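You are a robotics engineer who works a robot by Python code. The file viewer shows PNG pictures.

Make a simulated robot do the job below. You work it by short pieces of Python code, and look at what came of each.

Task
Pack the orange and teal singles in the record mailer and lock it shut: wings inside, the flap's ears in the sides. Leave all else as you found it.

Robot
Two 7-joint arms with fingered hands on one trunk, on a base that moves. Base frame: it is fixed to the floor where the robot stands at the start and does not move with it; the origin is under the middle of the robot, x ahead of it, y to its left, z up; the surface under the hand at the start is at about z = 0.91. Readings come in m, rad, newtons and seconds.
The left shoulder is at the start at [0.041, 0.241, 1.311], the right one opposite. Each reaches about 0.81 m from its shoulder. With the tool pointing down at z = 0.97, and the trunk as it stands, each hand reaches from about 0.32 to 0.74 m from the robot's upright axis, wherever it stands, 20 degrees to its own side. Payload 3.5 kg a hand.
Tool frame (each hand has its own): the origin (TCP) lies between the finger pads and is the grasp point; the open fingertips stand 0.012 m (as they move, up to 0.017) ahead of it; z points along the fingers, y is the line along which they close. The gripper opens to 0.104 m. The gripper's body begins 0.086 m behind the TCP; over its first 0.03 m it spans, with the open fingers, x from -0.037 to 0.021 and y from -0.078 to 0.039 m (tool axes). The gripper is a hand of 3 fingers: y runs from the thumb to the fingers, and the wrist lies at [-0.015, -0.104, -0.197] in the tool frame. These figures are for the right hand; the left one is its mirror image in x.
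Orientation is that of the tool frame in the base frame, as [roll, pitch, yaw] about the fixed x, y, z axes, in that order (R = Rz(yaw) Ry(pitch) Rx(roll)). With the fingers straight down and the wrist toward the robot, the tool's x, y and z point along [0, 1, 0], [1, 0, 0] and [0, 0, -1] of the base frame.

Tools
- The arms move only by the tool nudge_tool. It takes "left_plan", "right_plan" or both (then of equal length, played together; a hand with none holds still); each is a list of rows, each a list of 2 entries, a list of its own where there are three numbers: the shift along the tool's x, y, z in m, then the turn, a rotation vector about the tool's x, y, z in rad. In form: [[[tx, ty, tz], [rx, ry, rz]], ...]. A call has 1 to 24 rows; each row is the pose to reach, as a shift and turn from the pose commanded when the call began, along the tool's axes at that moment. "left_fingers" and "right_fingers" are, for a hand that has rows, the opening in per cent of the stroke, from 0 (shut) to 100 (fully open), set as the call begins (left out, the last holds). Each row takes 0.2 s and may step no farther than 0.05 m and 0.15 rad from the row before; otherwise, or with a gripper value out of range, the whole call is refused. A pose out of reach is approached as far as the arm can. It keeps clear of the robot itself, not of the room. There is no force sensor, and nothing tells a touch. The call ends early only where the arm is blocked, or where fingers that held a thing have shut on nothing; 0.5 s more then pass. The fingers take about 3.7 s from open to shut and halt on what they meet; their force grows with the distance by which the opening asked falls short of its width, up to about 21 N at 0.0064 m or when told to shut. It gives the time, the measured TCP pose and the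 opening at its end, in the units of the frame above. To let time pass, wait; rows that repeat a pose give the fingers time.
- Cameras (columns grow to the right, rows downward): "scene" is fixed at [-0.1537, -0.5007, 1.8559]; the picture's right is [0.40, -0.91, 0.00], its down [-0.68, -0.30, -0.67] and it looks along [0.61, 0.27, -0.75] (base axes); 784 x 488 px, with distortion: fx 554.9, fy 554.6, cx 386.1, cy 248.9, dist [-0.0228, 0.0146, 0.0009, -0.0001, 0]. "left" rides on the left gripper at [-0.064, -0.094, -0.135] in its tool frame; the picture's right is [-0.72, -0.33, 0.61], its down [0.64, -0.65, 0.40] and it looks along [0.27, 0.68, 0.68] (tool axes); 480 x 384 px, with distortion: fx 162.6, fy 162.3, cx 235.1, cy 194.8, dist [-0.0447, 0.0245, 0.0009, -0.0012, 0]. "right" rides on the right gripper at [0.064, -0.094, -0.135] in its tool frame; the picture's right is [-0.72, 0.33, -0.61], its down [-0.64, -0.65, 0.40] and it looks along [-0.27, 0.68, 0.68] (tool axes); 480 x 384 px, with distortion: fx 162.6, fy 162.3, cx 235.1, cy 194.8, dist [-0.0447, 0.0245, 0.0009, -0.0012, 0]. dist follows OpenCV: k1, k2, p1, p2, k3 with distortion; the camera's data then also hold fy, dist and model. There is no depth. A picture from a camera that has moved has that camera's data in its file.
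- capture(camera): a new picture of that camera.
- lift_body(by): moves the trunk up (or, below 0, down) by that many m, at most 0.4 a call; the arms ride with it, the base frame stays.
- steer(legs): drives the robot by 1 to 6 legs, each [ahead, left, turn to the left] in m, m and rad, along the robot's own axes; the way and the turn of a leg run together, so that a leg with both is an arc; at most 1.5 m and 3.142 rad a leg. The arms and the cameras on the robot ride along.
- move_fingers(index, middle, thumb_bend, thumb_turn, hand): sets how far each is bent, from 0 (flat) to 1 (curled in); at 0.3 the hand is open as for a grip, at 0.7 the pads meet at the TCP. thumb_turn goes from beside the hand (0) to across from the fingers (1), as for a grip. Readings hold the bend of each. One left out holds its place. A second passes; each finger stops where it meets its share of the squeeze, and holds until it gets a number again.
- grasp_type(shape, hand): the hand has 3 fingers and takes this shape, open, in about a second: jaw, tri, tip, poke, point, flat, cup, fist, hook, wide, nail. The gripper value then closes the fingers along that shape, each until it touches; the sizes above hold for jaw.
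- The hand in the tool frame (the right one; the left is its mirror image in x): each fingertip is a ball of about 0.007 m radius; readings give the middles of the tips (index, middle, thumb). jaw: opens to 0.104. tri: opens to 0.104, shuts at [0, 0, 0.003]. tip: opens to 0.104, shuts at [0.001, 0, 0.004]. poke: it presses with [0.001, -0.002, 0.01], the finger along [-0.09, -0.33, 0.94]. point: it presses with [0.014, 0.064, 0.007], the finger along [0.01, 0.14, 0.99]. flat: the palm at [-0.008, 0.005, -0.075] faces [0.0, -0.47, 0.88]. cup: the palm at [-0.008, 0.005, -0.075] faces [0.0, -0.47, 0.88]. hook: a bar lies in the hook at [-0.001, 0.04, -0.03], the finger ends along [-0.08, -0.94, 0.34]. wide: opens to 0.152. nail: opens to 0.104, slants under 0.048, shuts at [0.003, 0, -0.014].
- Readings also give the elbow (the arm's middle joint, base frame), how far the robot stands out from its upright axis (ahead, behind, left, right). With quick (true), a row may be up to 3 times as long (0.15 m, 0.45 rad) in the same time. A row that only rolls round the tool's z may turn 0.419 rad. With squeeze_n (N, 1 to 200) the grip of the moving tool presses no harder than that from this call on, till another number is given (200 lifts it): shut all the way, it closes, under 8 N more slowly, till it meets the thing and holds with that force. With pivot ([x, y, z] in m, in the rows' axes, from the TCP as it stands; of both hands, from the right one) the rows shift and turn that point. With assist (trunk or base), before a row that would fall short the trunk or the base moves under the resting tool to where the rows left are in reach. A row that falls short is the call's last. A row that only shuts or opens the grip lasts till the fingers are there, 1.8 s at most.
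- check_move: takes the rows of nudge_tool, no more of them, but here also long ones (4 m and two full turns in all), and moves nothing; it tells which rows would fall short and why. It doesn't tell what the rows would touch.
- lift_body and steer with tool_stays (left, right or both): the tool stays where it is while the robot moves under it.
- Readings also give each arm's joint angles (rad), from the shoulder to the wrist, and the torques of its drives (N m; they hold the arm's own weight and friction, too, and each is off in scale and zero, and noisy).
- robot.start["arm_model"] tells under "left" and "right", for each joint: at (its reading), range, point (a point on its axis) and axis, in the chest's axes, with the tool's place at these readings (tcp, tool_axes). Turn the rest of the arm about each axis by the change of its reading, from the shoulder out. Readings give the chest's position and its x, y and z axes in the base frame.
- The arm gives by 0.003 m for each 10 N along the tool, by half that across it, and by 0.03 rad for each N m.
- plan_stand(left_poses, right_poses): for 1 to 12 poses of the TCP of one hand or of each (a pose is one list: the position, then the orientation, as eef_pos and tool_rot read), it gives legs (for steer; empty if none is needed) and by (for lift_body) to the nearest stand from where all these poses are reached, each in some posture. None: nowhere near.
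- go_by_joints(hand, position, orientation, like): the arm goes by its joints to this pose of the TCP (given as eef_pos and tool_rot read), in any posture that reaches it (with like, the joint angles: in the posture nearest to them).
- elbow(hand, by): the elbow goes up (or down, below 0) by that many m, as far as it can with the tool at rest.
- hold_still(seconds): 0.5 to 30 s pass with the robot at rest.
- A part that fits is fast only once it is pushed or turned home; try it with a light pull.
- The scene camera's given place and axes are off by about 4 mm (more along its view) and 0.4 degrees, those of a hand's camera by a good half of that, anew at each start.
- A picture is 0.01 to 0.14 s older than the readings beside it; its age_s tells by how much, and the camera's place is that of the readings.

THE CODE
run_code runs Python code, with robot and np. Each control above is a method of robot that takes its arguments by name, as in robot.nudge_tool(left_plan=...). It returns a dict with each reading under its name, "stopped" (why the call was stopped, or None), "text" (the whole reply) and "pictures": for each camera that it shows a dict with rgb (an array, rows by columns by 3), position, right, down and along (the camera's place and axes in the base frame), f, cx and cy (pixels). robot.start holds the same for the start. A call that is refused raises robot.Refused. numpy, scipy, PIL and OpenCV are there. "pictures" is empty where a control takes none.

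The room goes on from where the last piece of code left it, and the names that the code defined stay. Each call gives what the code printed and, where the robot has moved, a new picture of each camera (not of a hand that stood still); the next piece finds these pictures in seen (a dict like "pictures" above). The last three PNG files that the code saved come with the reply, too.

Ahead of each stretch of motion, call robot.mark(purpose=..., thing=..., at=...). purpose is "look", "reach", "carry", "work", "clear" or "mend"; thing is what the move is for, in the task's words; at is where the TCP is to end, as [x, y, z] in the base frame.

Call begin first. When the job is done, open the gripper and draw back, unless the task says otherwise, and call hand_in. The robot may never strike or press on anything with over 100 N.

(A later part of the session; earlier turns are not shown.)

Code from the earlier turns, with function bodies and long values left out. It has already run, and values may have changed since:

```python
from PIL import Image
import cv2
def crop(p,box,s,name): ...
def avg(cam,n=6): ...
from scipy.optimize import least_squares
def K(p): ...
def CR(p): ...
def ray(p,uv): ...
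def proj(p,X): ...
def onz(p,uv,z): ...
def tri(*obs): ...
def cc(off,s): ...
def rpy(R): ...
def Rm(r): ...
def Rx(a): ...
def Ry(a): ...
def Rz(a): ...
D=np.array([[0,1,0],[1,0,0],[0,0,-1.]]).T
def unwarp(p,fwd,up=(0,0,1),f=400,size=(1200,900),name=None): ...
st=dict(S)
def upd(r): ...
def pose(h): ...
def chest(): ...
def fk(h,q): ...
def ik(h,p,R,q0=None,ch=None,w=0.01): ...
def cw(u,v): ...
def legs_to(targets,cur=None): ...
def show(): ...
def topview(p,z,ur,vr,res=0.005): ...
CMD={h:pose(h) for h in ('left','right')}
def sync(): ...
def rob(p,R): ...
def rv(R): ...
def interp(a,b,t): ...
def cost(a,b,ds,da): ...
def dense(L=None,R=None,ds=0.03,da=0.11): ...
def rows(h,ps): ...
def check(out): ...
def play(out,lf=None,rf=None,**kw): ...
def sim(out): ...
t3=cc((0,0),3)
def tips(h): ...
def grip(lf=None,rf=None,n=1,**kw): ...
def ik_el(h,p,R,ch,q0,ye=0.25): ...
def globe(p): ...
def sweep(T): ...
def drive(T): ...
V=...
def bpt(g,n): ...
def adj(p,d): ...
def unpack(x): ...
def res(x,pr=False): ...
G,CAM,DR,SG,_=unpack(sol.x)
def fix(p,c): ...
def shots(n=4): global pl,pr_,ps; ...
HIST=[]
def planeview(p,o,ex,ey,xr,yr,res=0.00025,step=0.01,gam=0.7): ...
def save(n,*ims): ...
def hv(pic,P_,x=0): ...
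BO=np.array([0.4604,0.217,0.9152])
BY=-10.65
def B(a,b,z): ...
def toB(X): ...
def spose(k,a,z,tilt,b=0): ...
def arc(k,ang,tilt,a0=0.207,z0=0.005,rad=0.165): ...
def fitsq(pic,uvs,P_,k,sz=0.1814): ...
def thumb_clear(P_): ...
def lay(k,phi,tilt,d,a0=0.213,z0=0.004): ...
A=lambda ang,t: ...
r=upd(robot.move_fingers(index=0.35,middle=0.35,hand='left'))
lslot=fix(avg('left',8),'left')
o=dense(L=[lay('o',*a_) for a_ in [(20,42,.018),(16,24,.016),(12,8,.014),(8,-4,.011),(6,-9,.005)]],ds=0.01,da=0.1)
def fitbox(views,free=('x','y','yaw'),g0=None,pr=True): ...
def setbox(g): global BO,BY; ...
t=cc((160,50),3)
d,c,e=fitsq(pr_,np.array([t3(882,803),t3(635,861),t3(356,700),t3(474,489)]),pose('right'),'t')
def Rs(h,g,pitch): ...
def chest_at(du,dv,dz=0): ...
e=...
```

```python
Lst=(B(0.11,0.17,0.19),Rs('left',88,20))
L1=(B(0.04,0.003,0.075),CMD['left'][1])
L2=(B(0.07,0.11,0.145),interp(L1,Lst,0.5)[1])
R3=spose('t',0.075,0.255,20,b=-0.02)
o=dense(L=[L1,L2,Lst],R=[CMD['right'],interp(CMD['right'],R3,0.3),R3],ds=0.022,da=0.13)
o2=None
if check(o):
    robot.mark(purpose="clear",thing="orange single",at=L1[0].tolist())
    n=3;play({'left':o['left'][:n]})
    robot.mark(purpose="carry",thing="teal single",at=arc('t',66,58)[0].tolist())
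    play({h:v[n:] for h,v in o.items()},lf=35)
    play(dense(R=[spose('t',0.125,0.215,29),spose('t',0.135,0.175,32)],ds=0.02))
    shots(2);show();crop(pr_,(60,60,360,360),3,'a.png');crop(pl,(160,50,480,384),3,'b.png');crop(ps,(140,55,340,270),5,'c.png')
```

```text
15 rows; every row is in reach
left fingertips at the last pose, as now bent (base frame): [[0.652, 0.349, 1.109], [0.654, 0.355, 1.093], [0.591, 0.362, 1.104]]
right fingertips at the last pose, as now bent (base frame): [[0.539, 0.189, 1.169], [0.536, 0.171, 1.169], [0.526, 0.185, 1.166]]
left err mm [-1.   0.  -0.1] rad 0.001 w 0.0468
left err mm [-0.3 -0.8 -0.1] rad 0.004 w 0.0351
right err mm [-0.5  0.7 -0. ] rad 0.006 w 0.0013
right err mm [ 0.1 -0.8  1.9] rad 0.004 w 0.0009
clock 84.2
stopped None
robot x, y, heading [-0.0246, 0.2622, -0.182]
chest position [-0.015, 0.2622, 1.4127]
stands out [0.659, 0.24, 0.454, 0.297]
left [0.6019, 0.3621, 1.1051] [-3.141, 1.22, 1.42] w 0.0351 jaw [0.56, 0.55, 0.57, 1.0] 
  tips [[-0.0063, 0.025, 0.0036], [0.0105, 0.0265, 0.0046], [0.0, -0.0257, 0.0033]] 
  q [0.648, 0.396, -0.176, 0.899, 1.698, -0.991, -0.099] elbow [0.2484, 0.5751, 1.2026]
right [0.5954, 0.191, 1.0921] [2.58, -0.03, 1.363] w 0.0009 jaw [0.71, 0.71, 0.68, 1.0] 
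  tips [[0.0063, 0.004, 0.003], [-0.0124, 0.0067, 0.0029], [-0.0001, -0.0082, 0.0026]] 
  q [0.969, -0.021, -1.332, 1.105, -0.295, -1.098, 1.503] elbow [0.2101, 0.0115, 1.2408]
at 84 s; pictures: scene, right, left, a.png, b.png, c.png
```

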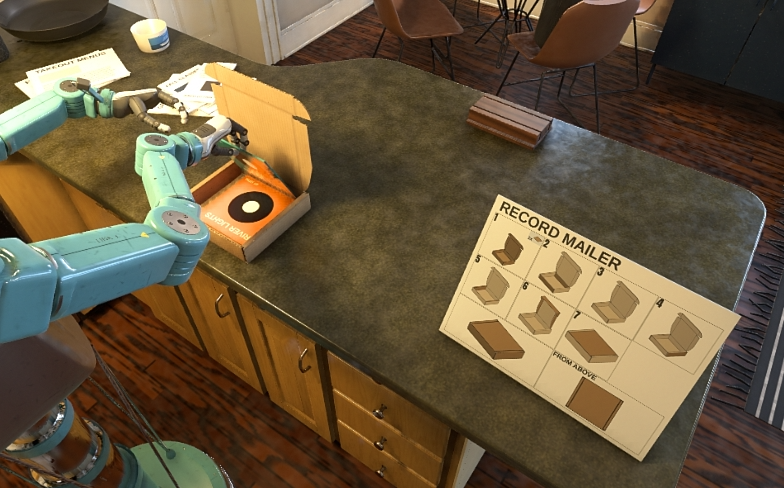

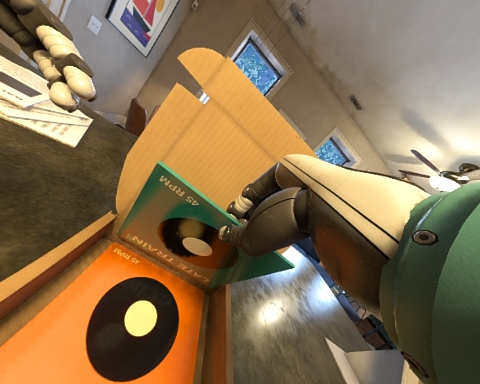

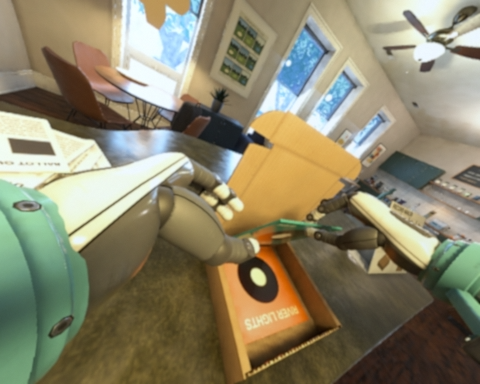

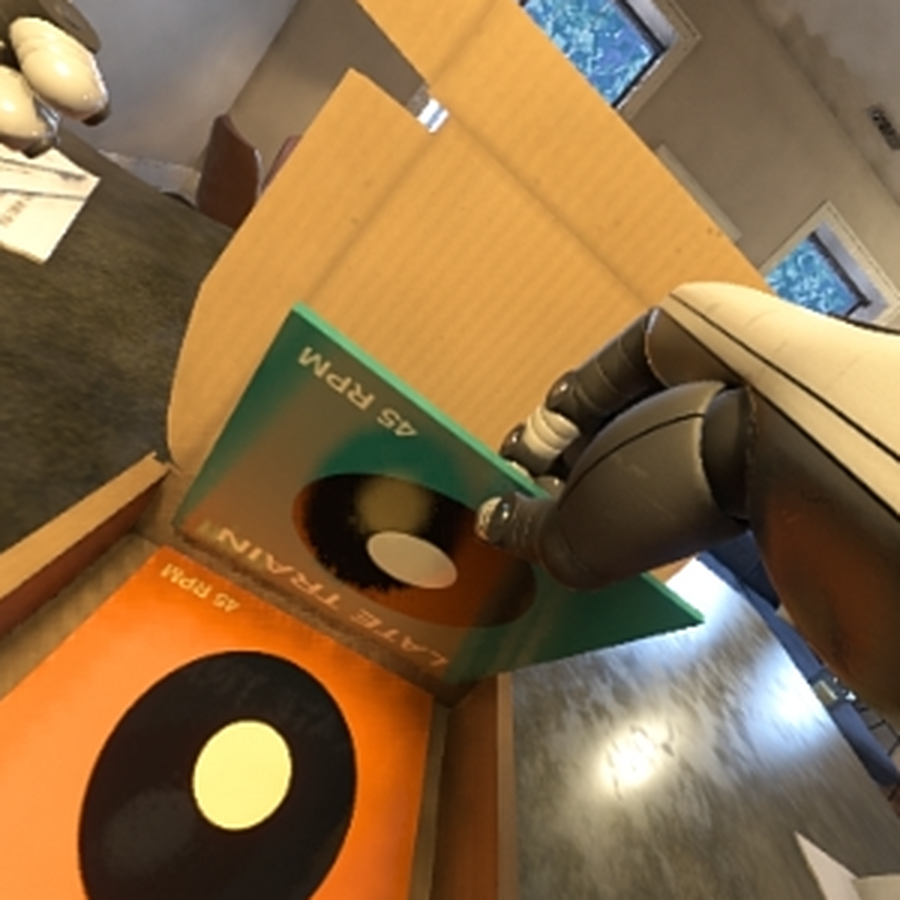

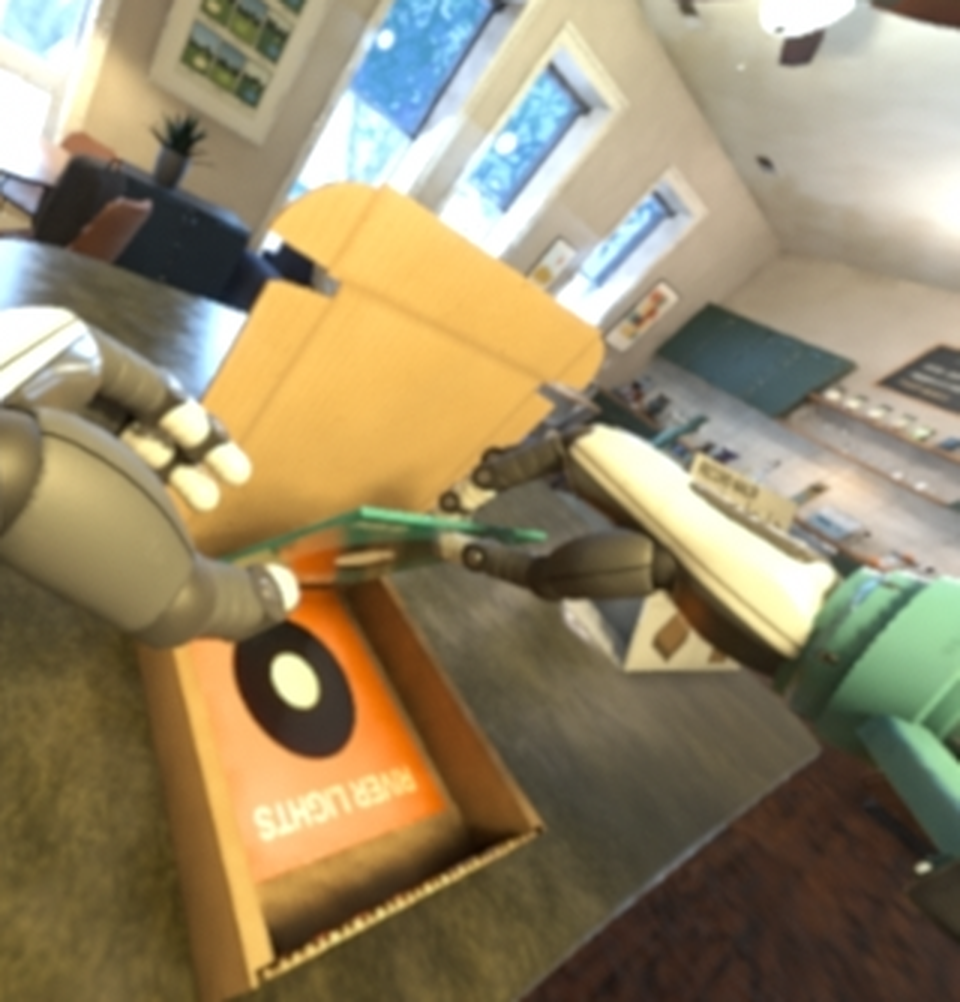

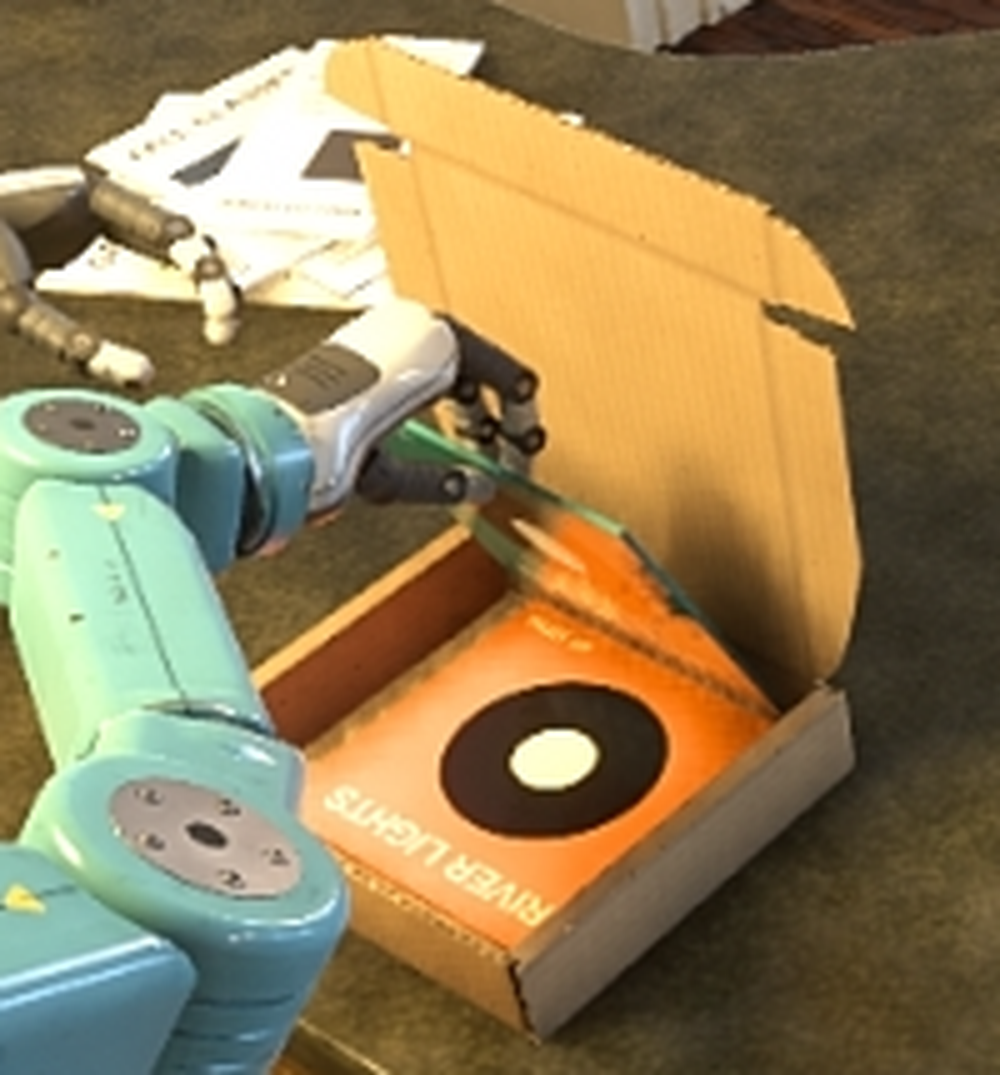

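```python
t=cc((60,60),3)
d,c,e=fitsq(pr_,np.array([t(702,622),t(446,691),t(173,526),t(295,308)]),pose('right'),'t');print(d,c,e.round(1))
assert np.all(np.abs(c[:,1])<0.1) and c[1:3,0].min()>0.195
SG['t'][5]=d[5];SG['t'][4]=d[4]
A=lambda ang,t:arc('t',ang,t,a0=.209,z0=.009,rad=.165)
play(dense(R=[A(29,34),A(38,43),A(48,51),A(58,57),A(68,60)],ds=0.016))
r=upd(robot.move_fingers(index=0.38,middle=0.38,hand='right'));print(r['stopped'],st['right_fingertips'],st['right_bend'])
o=dense(R=[lay('t',*a_,a0=.2105,z0=.008) for a_ in [(19,42,.018),(15,24,.016),(11,8,.014),(8,-4,.011),(6,-9,.005)]],ds=0.01,da=0.1)
print([thumb_clear(p) for p in o['right']][-6:])
if check(o): play(o)
shots(2);crop(pr_,(60,0,360,360),3,'a.png');crop(pl,(160,50,480,384),3,'b.png');crop(ps,(140,55,340,270),5,'c.png')
```

```text
[ 0.001  -0.0045  0.008   0.1297 -0.0197 -0.0169] [[ 0.1253 -0.0899  0.1873]
 [ 0.2013 -0.0902  0.0226]
 [ 0.2038  0.0912  0.0234]
 [ 0.1278  0.0915  0.1881]] [-0.6  0.2  0.8 -0.1 -0.2  0.1  0.3 -0.3 -0.5]
right err mm [1.6 0.6 1.6] rad 0.006 w 0.001
None [[0.0052, 0.0325, 0.0071], [-0.0102, 0.0325, 0.0054], [0.0006, -0.0089, 0.0028]] [0.49, 0.49, 0.69, 1.0]
[np.float64(0.0067), np.float64(0.0053), np.float64(0.005), np.float64(0.0047), np.float64(0.0046), np.float64(0.0051)]
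15 rows; every row is in reach
right fingertips at the last pose, as now bent (base frame): [[0.527, 0.21, 0.932], [0.526, 0.195, 0.933], [0.487, 0.213, 0.942]]
right err mm [ 1.5 -0.2  3.6] rad 0.007 w 0.0416
at 91 s; pictures: scene, right, a.png, b.png, c.png
```

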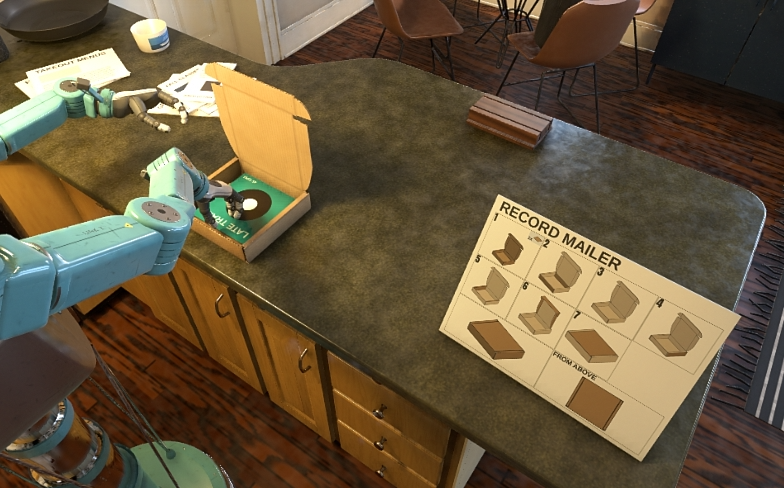

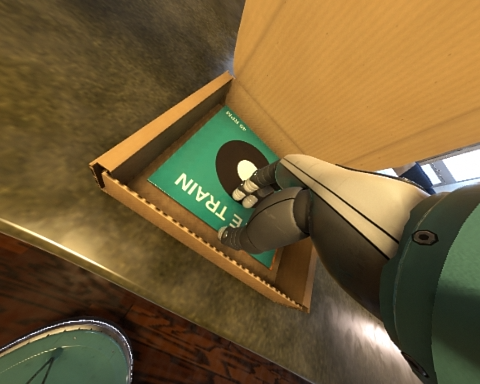

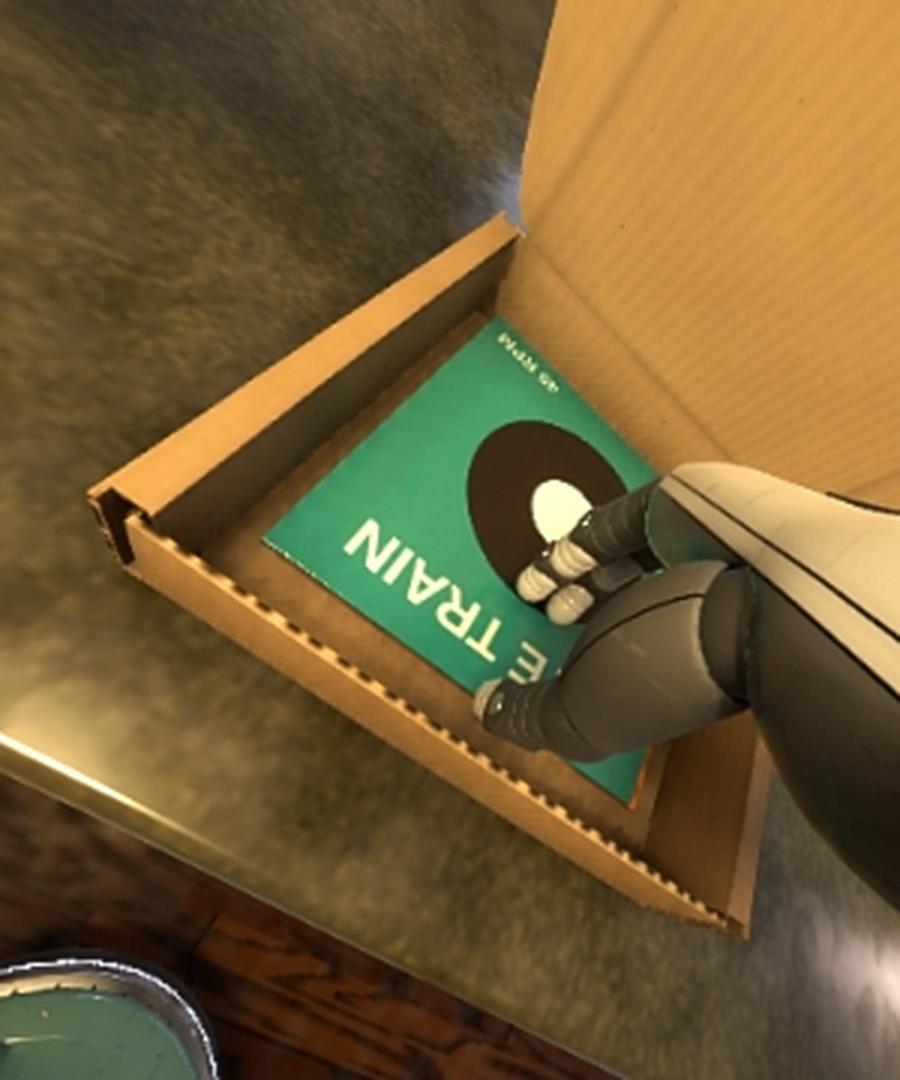

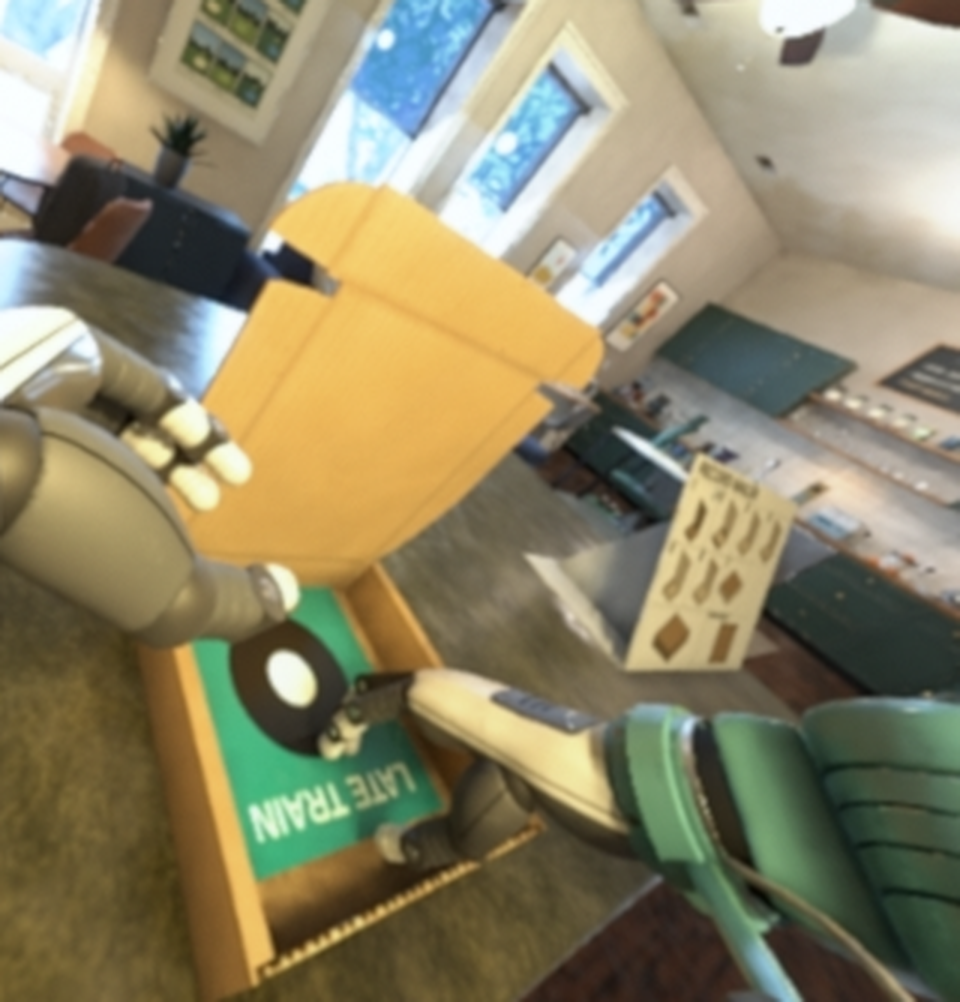

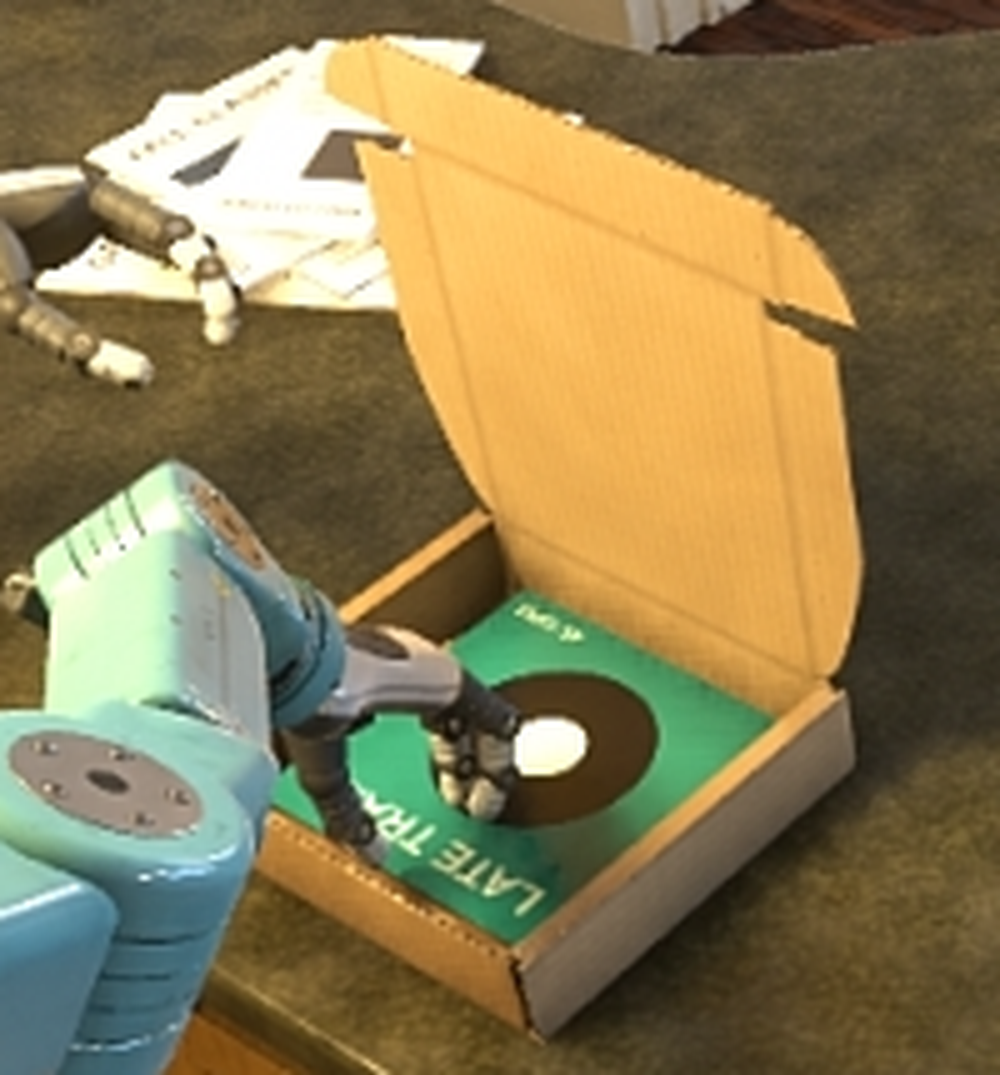

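```python
Rst=(B(0.11,-0.25,0.19),Rs('right',88,20))
R1=(B(0.04,-0.003,0.075),CMD['right'][1])
R2=(B(0.07,-0.14,0.145),interp(R1,Rst,0.5)[1])
o=dense(R=[R1,R2,Rst],ds=0.025,da=0.13)
if check(o):
    robot.mark(purpose="reach",thing="mailer's wings",at=B(.215,-.127,.19).tolist())
    play(o,rf=35)
    X=B(-0.392,0,0)
    r=upd(robot.steer(legs=legs_to([(X[0],X[1],BY)])));sync();show()
    print(toB(CMD['left'][0]),toB(CMD['right'][0]))
    shots(4);crop(pr_,(30,60,330,384),4,'a.png');crop(pl,(150,60,450,384),4,'b.png');crop(ps,(140,55,380,270),5,'c.png')
```

```text
15 rows; every row is in reach
right fingertips at the last pose, as now bent (base frame): [[0.574, -0.054, 1.112], [0.572, -0.06, 1.096], [0.518, -0.045, 1.107]]
right err mm [ 0.7 -0.3  4.1] rad 0.003 w 0.037
clock 96.2
stopped None
robot x, y, heading [0.0817, 0.2912, -0.185]
chest position [0.0893, 0.2897, 1.4135]
stands out [0.659, 0.24, 0.454, 0.466]
left [0.7068, 0.3857, 1.1044] [-3.137, 1.222, 1.417] w 0.0351 jaw [0.56, 0.56, 0.56, 1.0] 
  tips [[-0.0063, 0.025, 0.0036], [0.0105, 0.0265, 0.0046], [0.0, -0.0257, 0.0033]] 
  q [0.648, 0.394, -0.175, 0.892, 1.7, -0.991, -0.106] elbow [0.3555, 0.5966, 1.2037]
right [0.6288, -0.0245, 1.1098] [-3.141, -1.221, 1.339] w 0.037 jaw [0.57, 0.56, 0.56, 1.0] 
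  tips [[0.0061, 0.0247, 0.0039], [-0.0107, 0.0255, 0.0039], [0.0001, -0.0259, 0.0032]] 
  q [0.696, 0.578, -0.586, 0.953, 2.112, -0.778, -0.147] elbow [0.2146, -0.1326, 1.2233]
[0.2082 0.2115 0.1892] [ 0.2084 -0.206   0.1946]
at 96 s; pictures: scene, right, left, a.png, b.png, c.png
```

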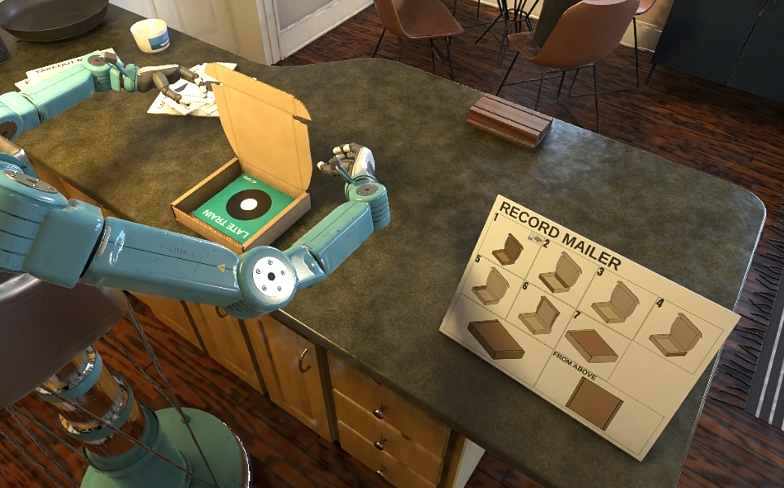

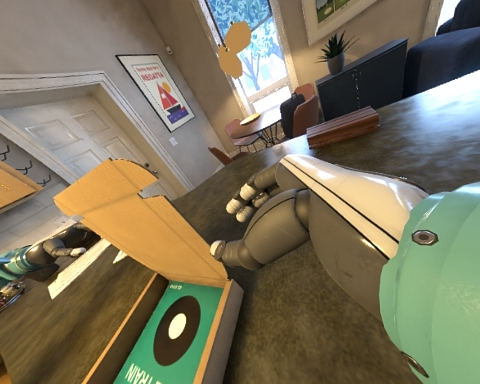

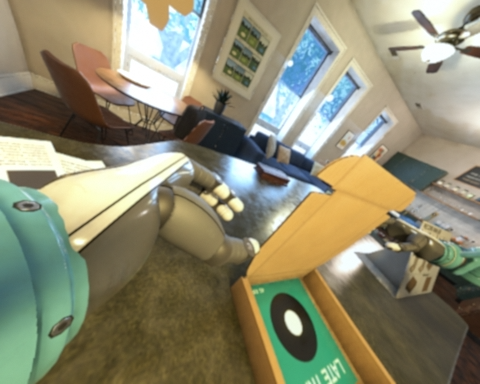

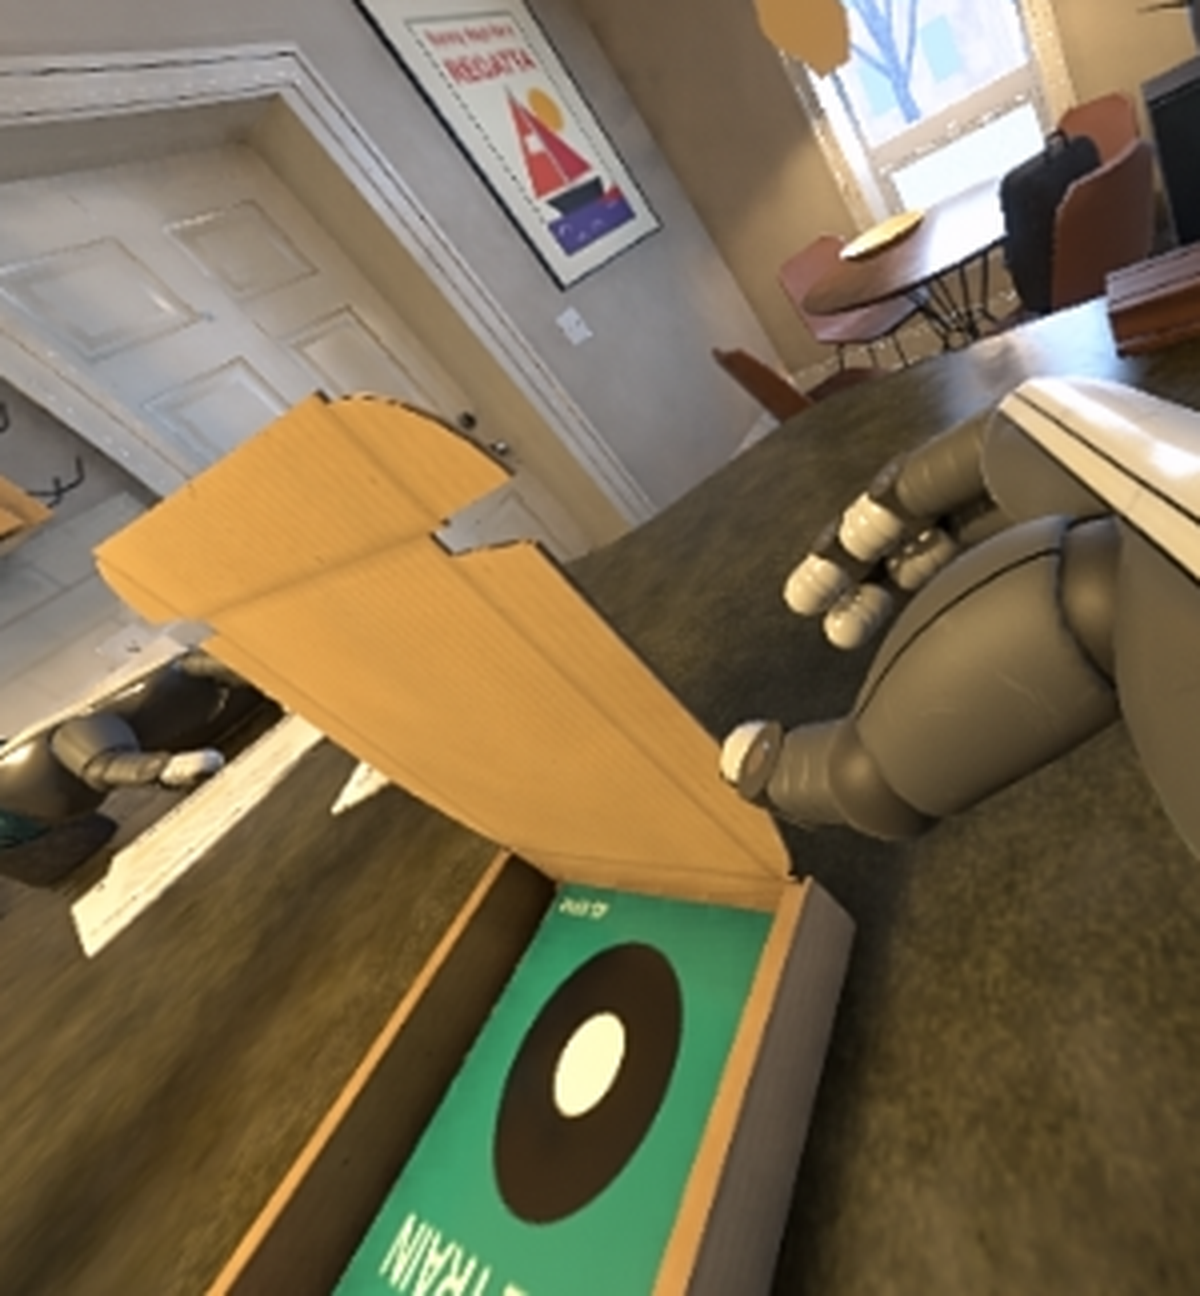

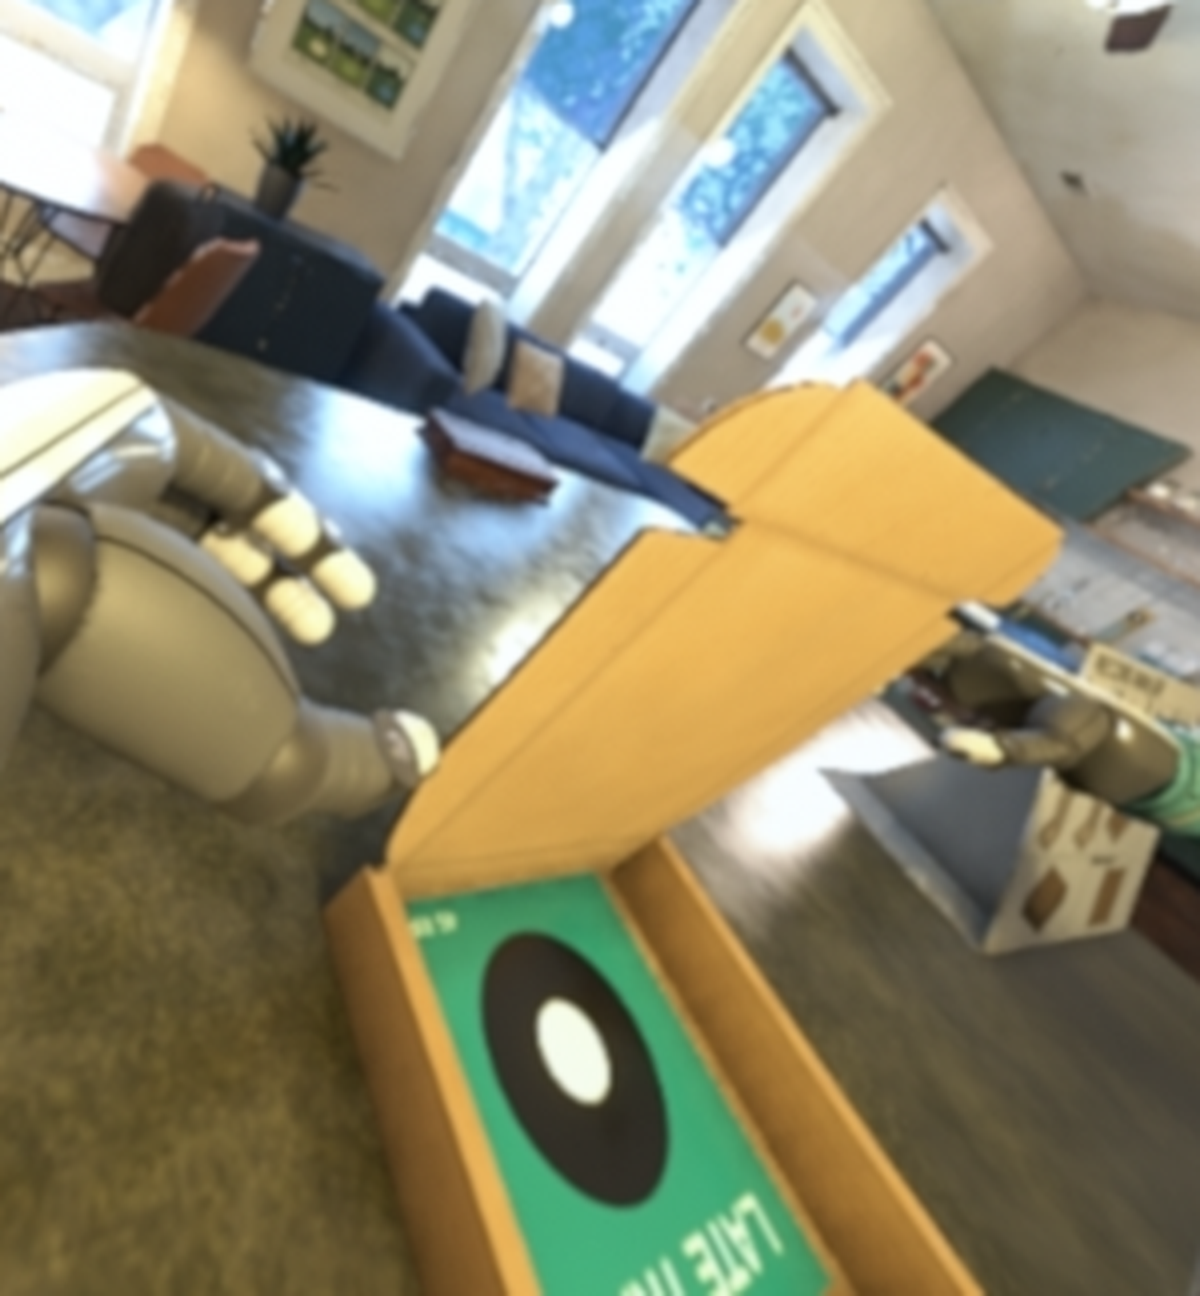

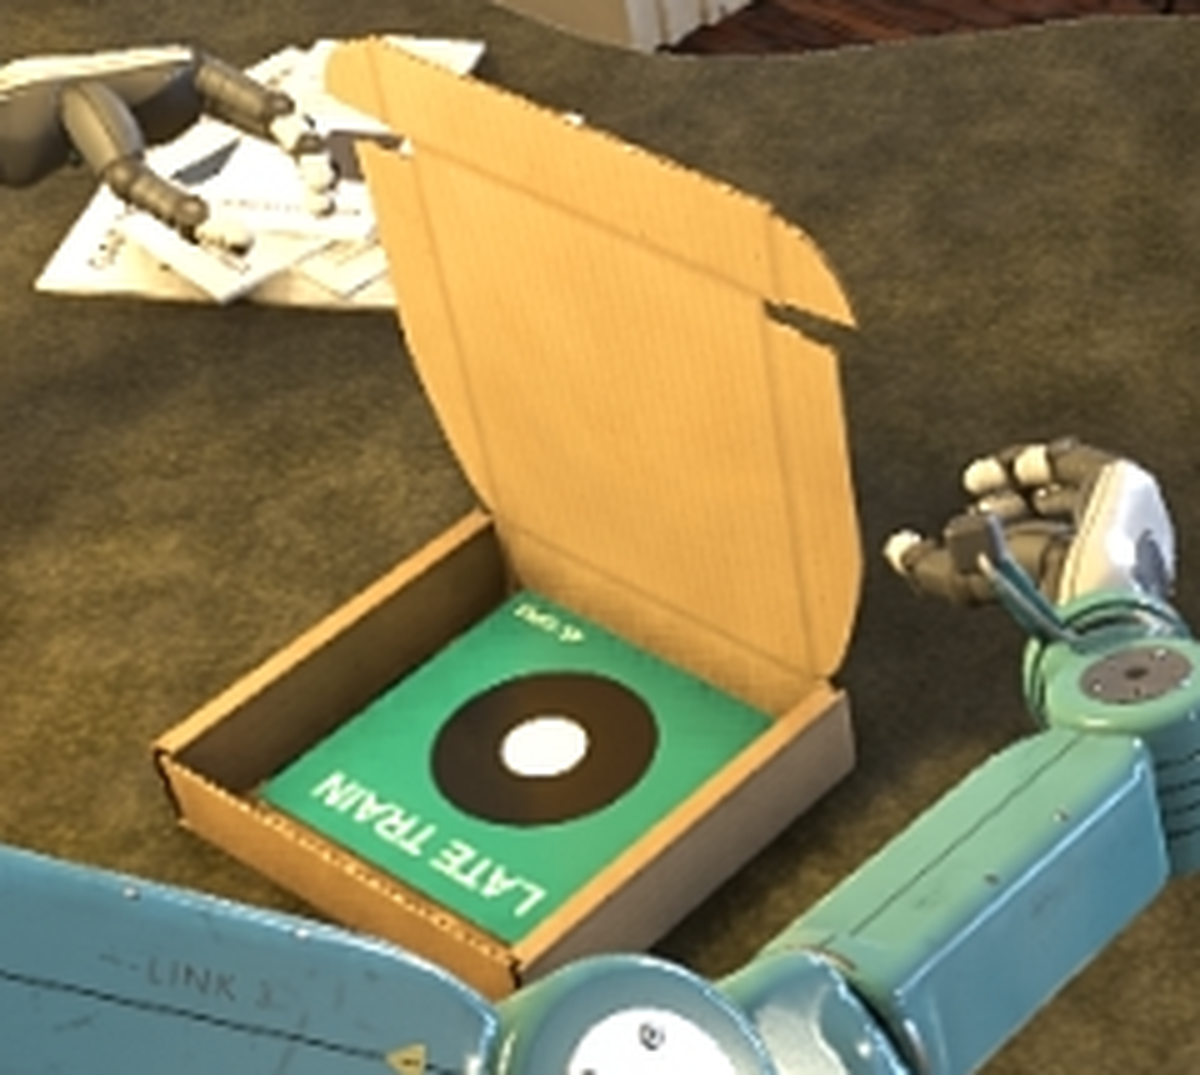

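```python
def raw(p,c):
    d=CAM[c];C=CR(p)@cv2.Rodrigues(np.array(d[3:]))[0].T;q=dict(p);q['position']=np.array(p['position'])-C@d[:3];q['right'],q['down'],q['along']=C.T;return q
V['r9']=(raw(pr_,'right'),'right',2,cc((30,60),4),dict(topR=(318,392),earR=(511,474),fcR=(445,523),crR=(430,536),wnR=(451,558),wingR=(534,543),BtR=(810,878),BbR=(856,921),topL=(92,552),earL=(154,625),wingL=(200,646),BtL=(503,849),BiL=(513,852)))
V['l9']=(raw(pl,'left'),'left',2,cc((150,60),4),dict(topL=(862,380),earL=(668,464),fcL=(726,507),crL=(742,519),wnL=(722,540),wingL=(645,533),BtL=(366,866),BbL=(322,908),topR=(1064,533),earR=(1013,603),wingR=(962,627),BtR=(668,836)))
V['r10']=(raw(HIST[-2][1],'right'),'right',2,cc((60,0),3),dict(FtL=(86,494),BtL=(503,212),BiL=(521,235),FtR=(748,938),FiL=(153,518)))
V['l10']=(raw(HIST[-2][0],'left'),'left',2,cc((160,50),3),dict(topL=(387,184),earL=(270,228),crL=(341,283),wingL=(270,280),topR=(601,330),earR=(583,390),wingR=(553,406),BtR=(379,563),FtR=(545,827)))
V['s9']=(raw(ps,'scene'),'scene',2,cc((140,55),5),dict(topL=(371,39),wingL=(356,141),wingR=(835,350),earR=(858,328),topR=(771,203),crR=(763,299),BtR=(846,692),BbR=(857,762),FtL=(149,748),BtL=(478,508)))
V['l0'][4].pop('wkR',None)
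def lidpt(g,l,b,n=0):
    c,s=np.cos(g['lam']),np.sin(g['lam'])   # n: toward the lid's inner side
    return Rz(g['yaw'])@[g['Ha']-l*s-n*c,b,g['H']+l*c-n*s]+[g['x'],g['y'],g['z']]
def wingpt(g,s,l,r,n=0):
    f=np.radians(g.get('wL' if s>0 else 'wR',0));return lidpt(g,l,s*(g['wl']+r*np.cos(f)-n*np.sin(f)),r*np.sin(f)+n*np.cos(f))
def flappt(g,m,b,n=0):
    f=np.radians(g.get('fa',0));return lidpt(g,g['Ll']+m*np.cos(f)-n*np.sin(f),b,m*np.sin(f)+n*np.cos(f))
def earpt(g,s,m,r,n=0):
    f=np.radians(g.get('eL' if s>0 else 'eR',0));return flappt(g,m,s*(g['wf']+r*np.cos(f)-n*np.sin(f)),r*np.sin(f)+n*np.cos(f))
def bpt(g,n):
    s=1 if n[-1]=='L' else -1;n=n[:-1]
    t=dict(Ft=(0,g['wo'],g['H']),Fi=(0,g['wi'],g['H']),Fb=(0,g['wo'],0),Bt=(g['Dp'],g['wo'],g['H']),Bb=(g['Dp'],g['wo'],0),Bi=(g['Dp'],g['wi'],g['H']),fl=(g['Di'],g['wi'],.003))
    if n in t: a,b,z=t[n];return Rz(g['yaw'])@[a,s*b,z]+[g['x'],g['y'],g['z']]
    if n=='cr':return lidpt(g,g['Ll'],s*g['wl'])
    if n=='wn':return lidpt(g,g['Lw2'],s*g['wl'])
    if n=='wing':return wingpt(g,s,g['Lw'],g['ww'])
    if n=='wk':return wingpt(g,s,g['Lk'],g['ww'])
    if n=='fc':return flappt(g,0,s*g['wf'])
    if n=='top':return flappt(g,g['Lf'],s*g['wf'])
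    if n=='ear':return earpt(g,s,g['Le']-g['Ll'],g['le'])
G['Lw2']=.209;keys=list(G)
def unpack(x):
    n=len(keys);return dict(zip(keys,x[:n])),dict(zip(('left','right','scene'),x[n:n+18].reshape(3,6))),x[n+18:n+21],x[n+21:].reshape(-1,6)
def res(x,pr=False):
    g,cam,dr,pv=unpack(x);out=[]
    for i,(vn,(p,c,ses,f,ob)) in enumerate(V.items()):
        ob={n:v for n,v in ob.items() if not(n[0] in 'ot' and n[1] in 'TB')};g2=dict(g)
        if ses<2:g2['x']+=dr[0];g2['y']+=dr[1];g2['yaw']+=dr[2]
        e=proj(adj(p,cam[c]+pv[i]*(c!='scene')),[bpt(g2,n) for n in ob])-np.array([f(*uv) for uv in ob.values()]);out+=list(e.ravel()/0.5)
        if pr and ses==2:print(vn,{n:tuple(v.round(1).tolist()) for n,v in zip(ob,e)})
    sh=np.array([.0025]*3+[.004]*3)
    return np.r_[out,cam['left']/sh,cam['right']/sh,cam['scene']/[.004,.004,.007,.007,.007,.007],dr/[.01,.01,.5],(pv/np.array([.0008]*3+[.0025]*3)).ravel()]
sol=least_squares(res,np.r_[list(G.values()),np.zeros(21+6*len(V))],loss='soft_l1',f_scale=2,x_scale='jac');res(sol.x,True)
g,CAM,DR,pv=unpack(sol.x);setbox(g);print({k:round(float(v),4) for k,v in G.items()});print(CAM,DR);print(dict(zip(V,pv.round(4))))
G.update(wL=0,wR=0,fa=0,eL=0,eR=0);GSTART=dict(G)
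```

```text
r9 {'topR': (-0.3, -0.1), 'earR': (0.4, 0.1), 'fcR': (0.9, 1.0), 'crR': (-0.2, -0.4), 'wnR': (-0.2, -0.7), 'wingR': (-0.5, -0.0), 'BtR': (-0.2, 0.2), 'BbR': (-0.2, 0.8), 'topL': (-0.0, 0.1), 'earL': (-0.1, -0.1), 'wingL': (0.1, 0.4), 'BtL': (-0.0, -0.3), 'BiL': (0.3, -0.7)}
l9 {'topL': (-1.0, -0.8), 'earL': (-0.4, -0.7), 'fcL': (0.2, 1.4), 'crL': (0.8, 0.2), 'wnL': (0.6, 0.2), 'wingL': (0.2, -0.9), 'BtL': (0.4, 0.1), 'BbL': (-0.1, 1.1), 'topR': (0.9, 0.0), 'earR': (-1.7, 0.5), 'wingR': (-0.3, 0.3), 'BtR': (-0.8, -1.5)}
r10 {'FtL': (1.8, -1.6), 'BtL': (-0.3, 0.4), 'BiL': (0.2, -0.3), 'FtR': (0.2, -0.3), 'FiL': (-3.1, 2.3)}
l10 {'topL': (-0.6, -0.7), 'earL': (-0.3, 0.5), 'crL': (0.7, 0.1), 'wingL': (0.5, 0.2), 'topR': (0.3, 0.6), 'earR': (-0.4, -0.1), 'wingR': (0.3, -0.1), 'BtR': (0.1, -0.5), 'FtR': (-0.3, -0.1)}
s9 {'topL': (-0.8, -0.5), 'wingL': (-0.1, -0.1), 'wingR': (0.3, 0.8), 'earR': (0.1, -0.6), 'topR': (-0.0, 0.8), 'crR': (0.2, -0.4), 'BtR': (-0.0, 0.1), 'BbR': (-0.2, 0.4), 'FtL': (0.1, 0.2), 'BtL': (0.3, -0.1)}
{'x': 0.464, 'y': 0.2166, 'z': 0.9134, 'yaw': -10.6526, 'wo': 0.1208, 'wi': 0.1084, 'Dp': 0.2144, 'Di': 0.215, 'H': 0.0475, 'Ha': 0.2122, 'lam': -0.0084, 'Ll': 0.216, 'Lw': 0.2029, 'Lk': 0.09, 'wl': 0.1051, 'ww': 0.0377, 'wf': 0.1162, 'le': 0.041, 'Le': 0.2231, 'Lf': 0.0474, 'sz': 260.8724, 'Lw2': 0.2073}
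{'left': array([ 0.0026,  0.0026,  0.001 , -0.0061, -0.0008,  0.002 ]), 'right': array([-0.001 ,  0.0001,  0.0019, -0.0021, -0.0013,  0.0013]), 'scene': array([-0.001 ,  0.0034, -0.0039, -0.0034, -0.0006, -0.0041])} [-0.0041  0.0007  0.0316]
{'r0': array([ 0.0007,  0.0002, -0.001 ,  0.0001, -0.0001,  0.0004]), 'l0': array([ 0.0003,  0.0003,  0.0002, -0.0009,  0.0022,  0.0002]), 'sc': array([ 0.,  0., -0., -0., -0.,  0.]), 'r8': array([-0.0004, -0.0001,  0.0012, -0.0013, -0.0001, -0.0009]), 'l8': array([-0.0001,  0.0004, -0.0003, -0.0021,  0.001 , -0.0005]), 'r9': array([-0.0006,  0.0002, -0.0004,  0.0001, -0.0008,  0.0017]), 'l9': array([-0.0001, -0.0007, -0.0003, -0.0003, -0.0046,  0.0006]), 'r10': array([ 0.0002, -0.0003,  0.0005,  0.0003,  0.0004, -0.0007]), 'l10': array([0.0001, 0.0002, 0.0004, 0.0012, 0.0001, 0.0005]), 's9': array([0., 0., 0., 0., 0., 0.])}
at 96 s; pictures: none, as the robot has not moved
```

```python
SGN={'left':1,'right':-1}
def both(f,seq): return {k:[f(h,*(a if isinstance(a,tuple) else (a,))) for a in seq] for k,h in (('L','left'),('R','right'))}
LP=0.145
def wp(h,phi,r=0.027,gam=None):
    g=dict(G,wL=phi,wR=phi);R=Rs(h,90-phi if gam is None else gam,20)
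    return wingpt(g,SGN[h],LP,r,-0.0013)+R[:,1]*0.0012,R
o=dense(**both(wp,[(0,0.06),(0,0.027)]),ds=0.015)
full=dense(**both(wp,[(0,0.06),0,15,30,45,60,70]),ds=0.02);sim(full);check(full)
def outline(g):
    Ls=[];P_=lambda a,b,z:Rz(g['yaw'])@[a,b,z]+[g['x'],g['y'],g['z']]
    for s in (1,-1):
        Ls.append([P_(0,s*g['wo'],0),P_(0,s*g['wo'],g['H']),P_(g['Dp'],s*g['wo'],g['H']),P_(g['Dp'],s*g['wo'],0),P_(0,s*g['wo'],0),P_(0,0,0)])
        Ls.append([P_(0,s*g['wi'],g['H']),P_(g['Dp'],s*g['wi'],g['H'])])
        Ls.append([wingpt(g,s,l,r) for l,r in [(0,0),(g['Lw2'],0),(g['Lw'],g['ww']),(g['Lk'],g['ww']),(.045,.027),(.015,.012),(0,0)]])
        Ls.append([flappt(g,0,0),flappt(g,0,s*g['wf']),flappt(g,g['Lf'],s*g['wf']),flappt(g,g['Lf'],0)])
        m0=g['Le']-g['Ll'];Ls.append([earpt(g,s,m0,0),earpt(g,s,m0,g['le'])]+[earpt(g,s,.0425*np.sin(t),.0425*np.cos(t)) for t in np.linspace(0.3,np.pi/2,7)])
    return Ls
def over(p,box,s,g=None,pts=(),gam=0.8,lines=True):
    im=np.array(Image.fromarray(p['rgb']).crop(box).resize((int((box[2]-box[0])*s),int((box[3]-box[1])*s)),Image.LANCZOS));im=(255*(im/255.)**gam).astype(np.uint8)
    T=lambda X:((proj(p,X)+.5-box[:2])*s-.5)
    if lines:
      for L in outline(g or G):
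        for A,Bq in zip(L[:-1],L[1:]):
            X=np.linspace(A,Bq,max(2,int(np.linalg.norm(A-Bq)/0.003)));c=(X-p['position'])@CR(p);X=X[c[:,2]>.4*np.linalg.norm(c,axis=1)]
            if len(X):
                for u in T(X):cv2.circle(im,tuple(np.round(u).astype(int).tolist()),1,(0,0,255),-1)
    for X in pts: cv2.circle(im,tuple(np.round(T(X)[0]).astype(int).tolist()),3,(255,0,0),-1)
    return im
RB,LB,SB=(60,70,340,384),(140,70,420,384),(120,50,360,290)
def look(g=None,lines=True,new=True,n=3):
    if new:shots(n)
    T=np.vstack([tips('left'),tips('right')])
    save('a.png',over(pr_,RB,3.5,g,T,lines=lines));save('b.png',over(pl,LB,3.5,g,T,lines=lines));save('c.png',over(ps,SB,4,g,T,lines=lines))
if check(o):
    play(o,lf=25,rf=25);look()
```

```text
left 18 [ 0.14 -0.38 -0.13  1.58 -1.15 -0.63  2.17] 0.0 elbow [0.191 0.397 1.14 ] chest-rel [ 0.086  0.125 -0.272]
right 18 [ 0.76  0.38 -1.31  1.59  2.65  1.44 -0.16] 0.0 elbow [ 0.246 -0.073  1.203] chest-rel [ 0.225 -0.327 -0.205]
19 rows; every row is in reach
left fingertips at the last pose, as now bent (base frame): [[0.689, 0.315, 1.111], [0.684, 0.319, 1.095], [0.66, 0.273, 1.106]]
right fingertips at the last pose, as now bent (base frame): [[0.637, 0.043, 1.11], [0.631, 0.042, 1.094], [0.626, 0.093, 1.104]]
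7 rows; every row is in reach
left fingertips at the last pose, as now bent (base frame): [[0.724, 0.297, 1.111], [0.726, 0.302, 1.095], [0.674, 0.309, 1.106]]
right fingertips at the last pose, as now bent (base frame): [[0.676, 0.048, 1.11], [0.675, 0.042, 1.094], [0.626, 0.055, 1.104]]
left err mm [-1.5  0.5  1.4] rad 0.003 w 0.0256
right err mm [-1.7  1.8 -0.3] rad 0.003 w 0.026
at 98 s; pictures: scene, right, left, a.png, b.png, c.png
```

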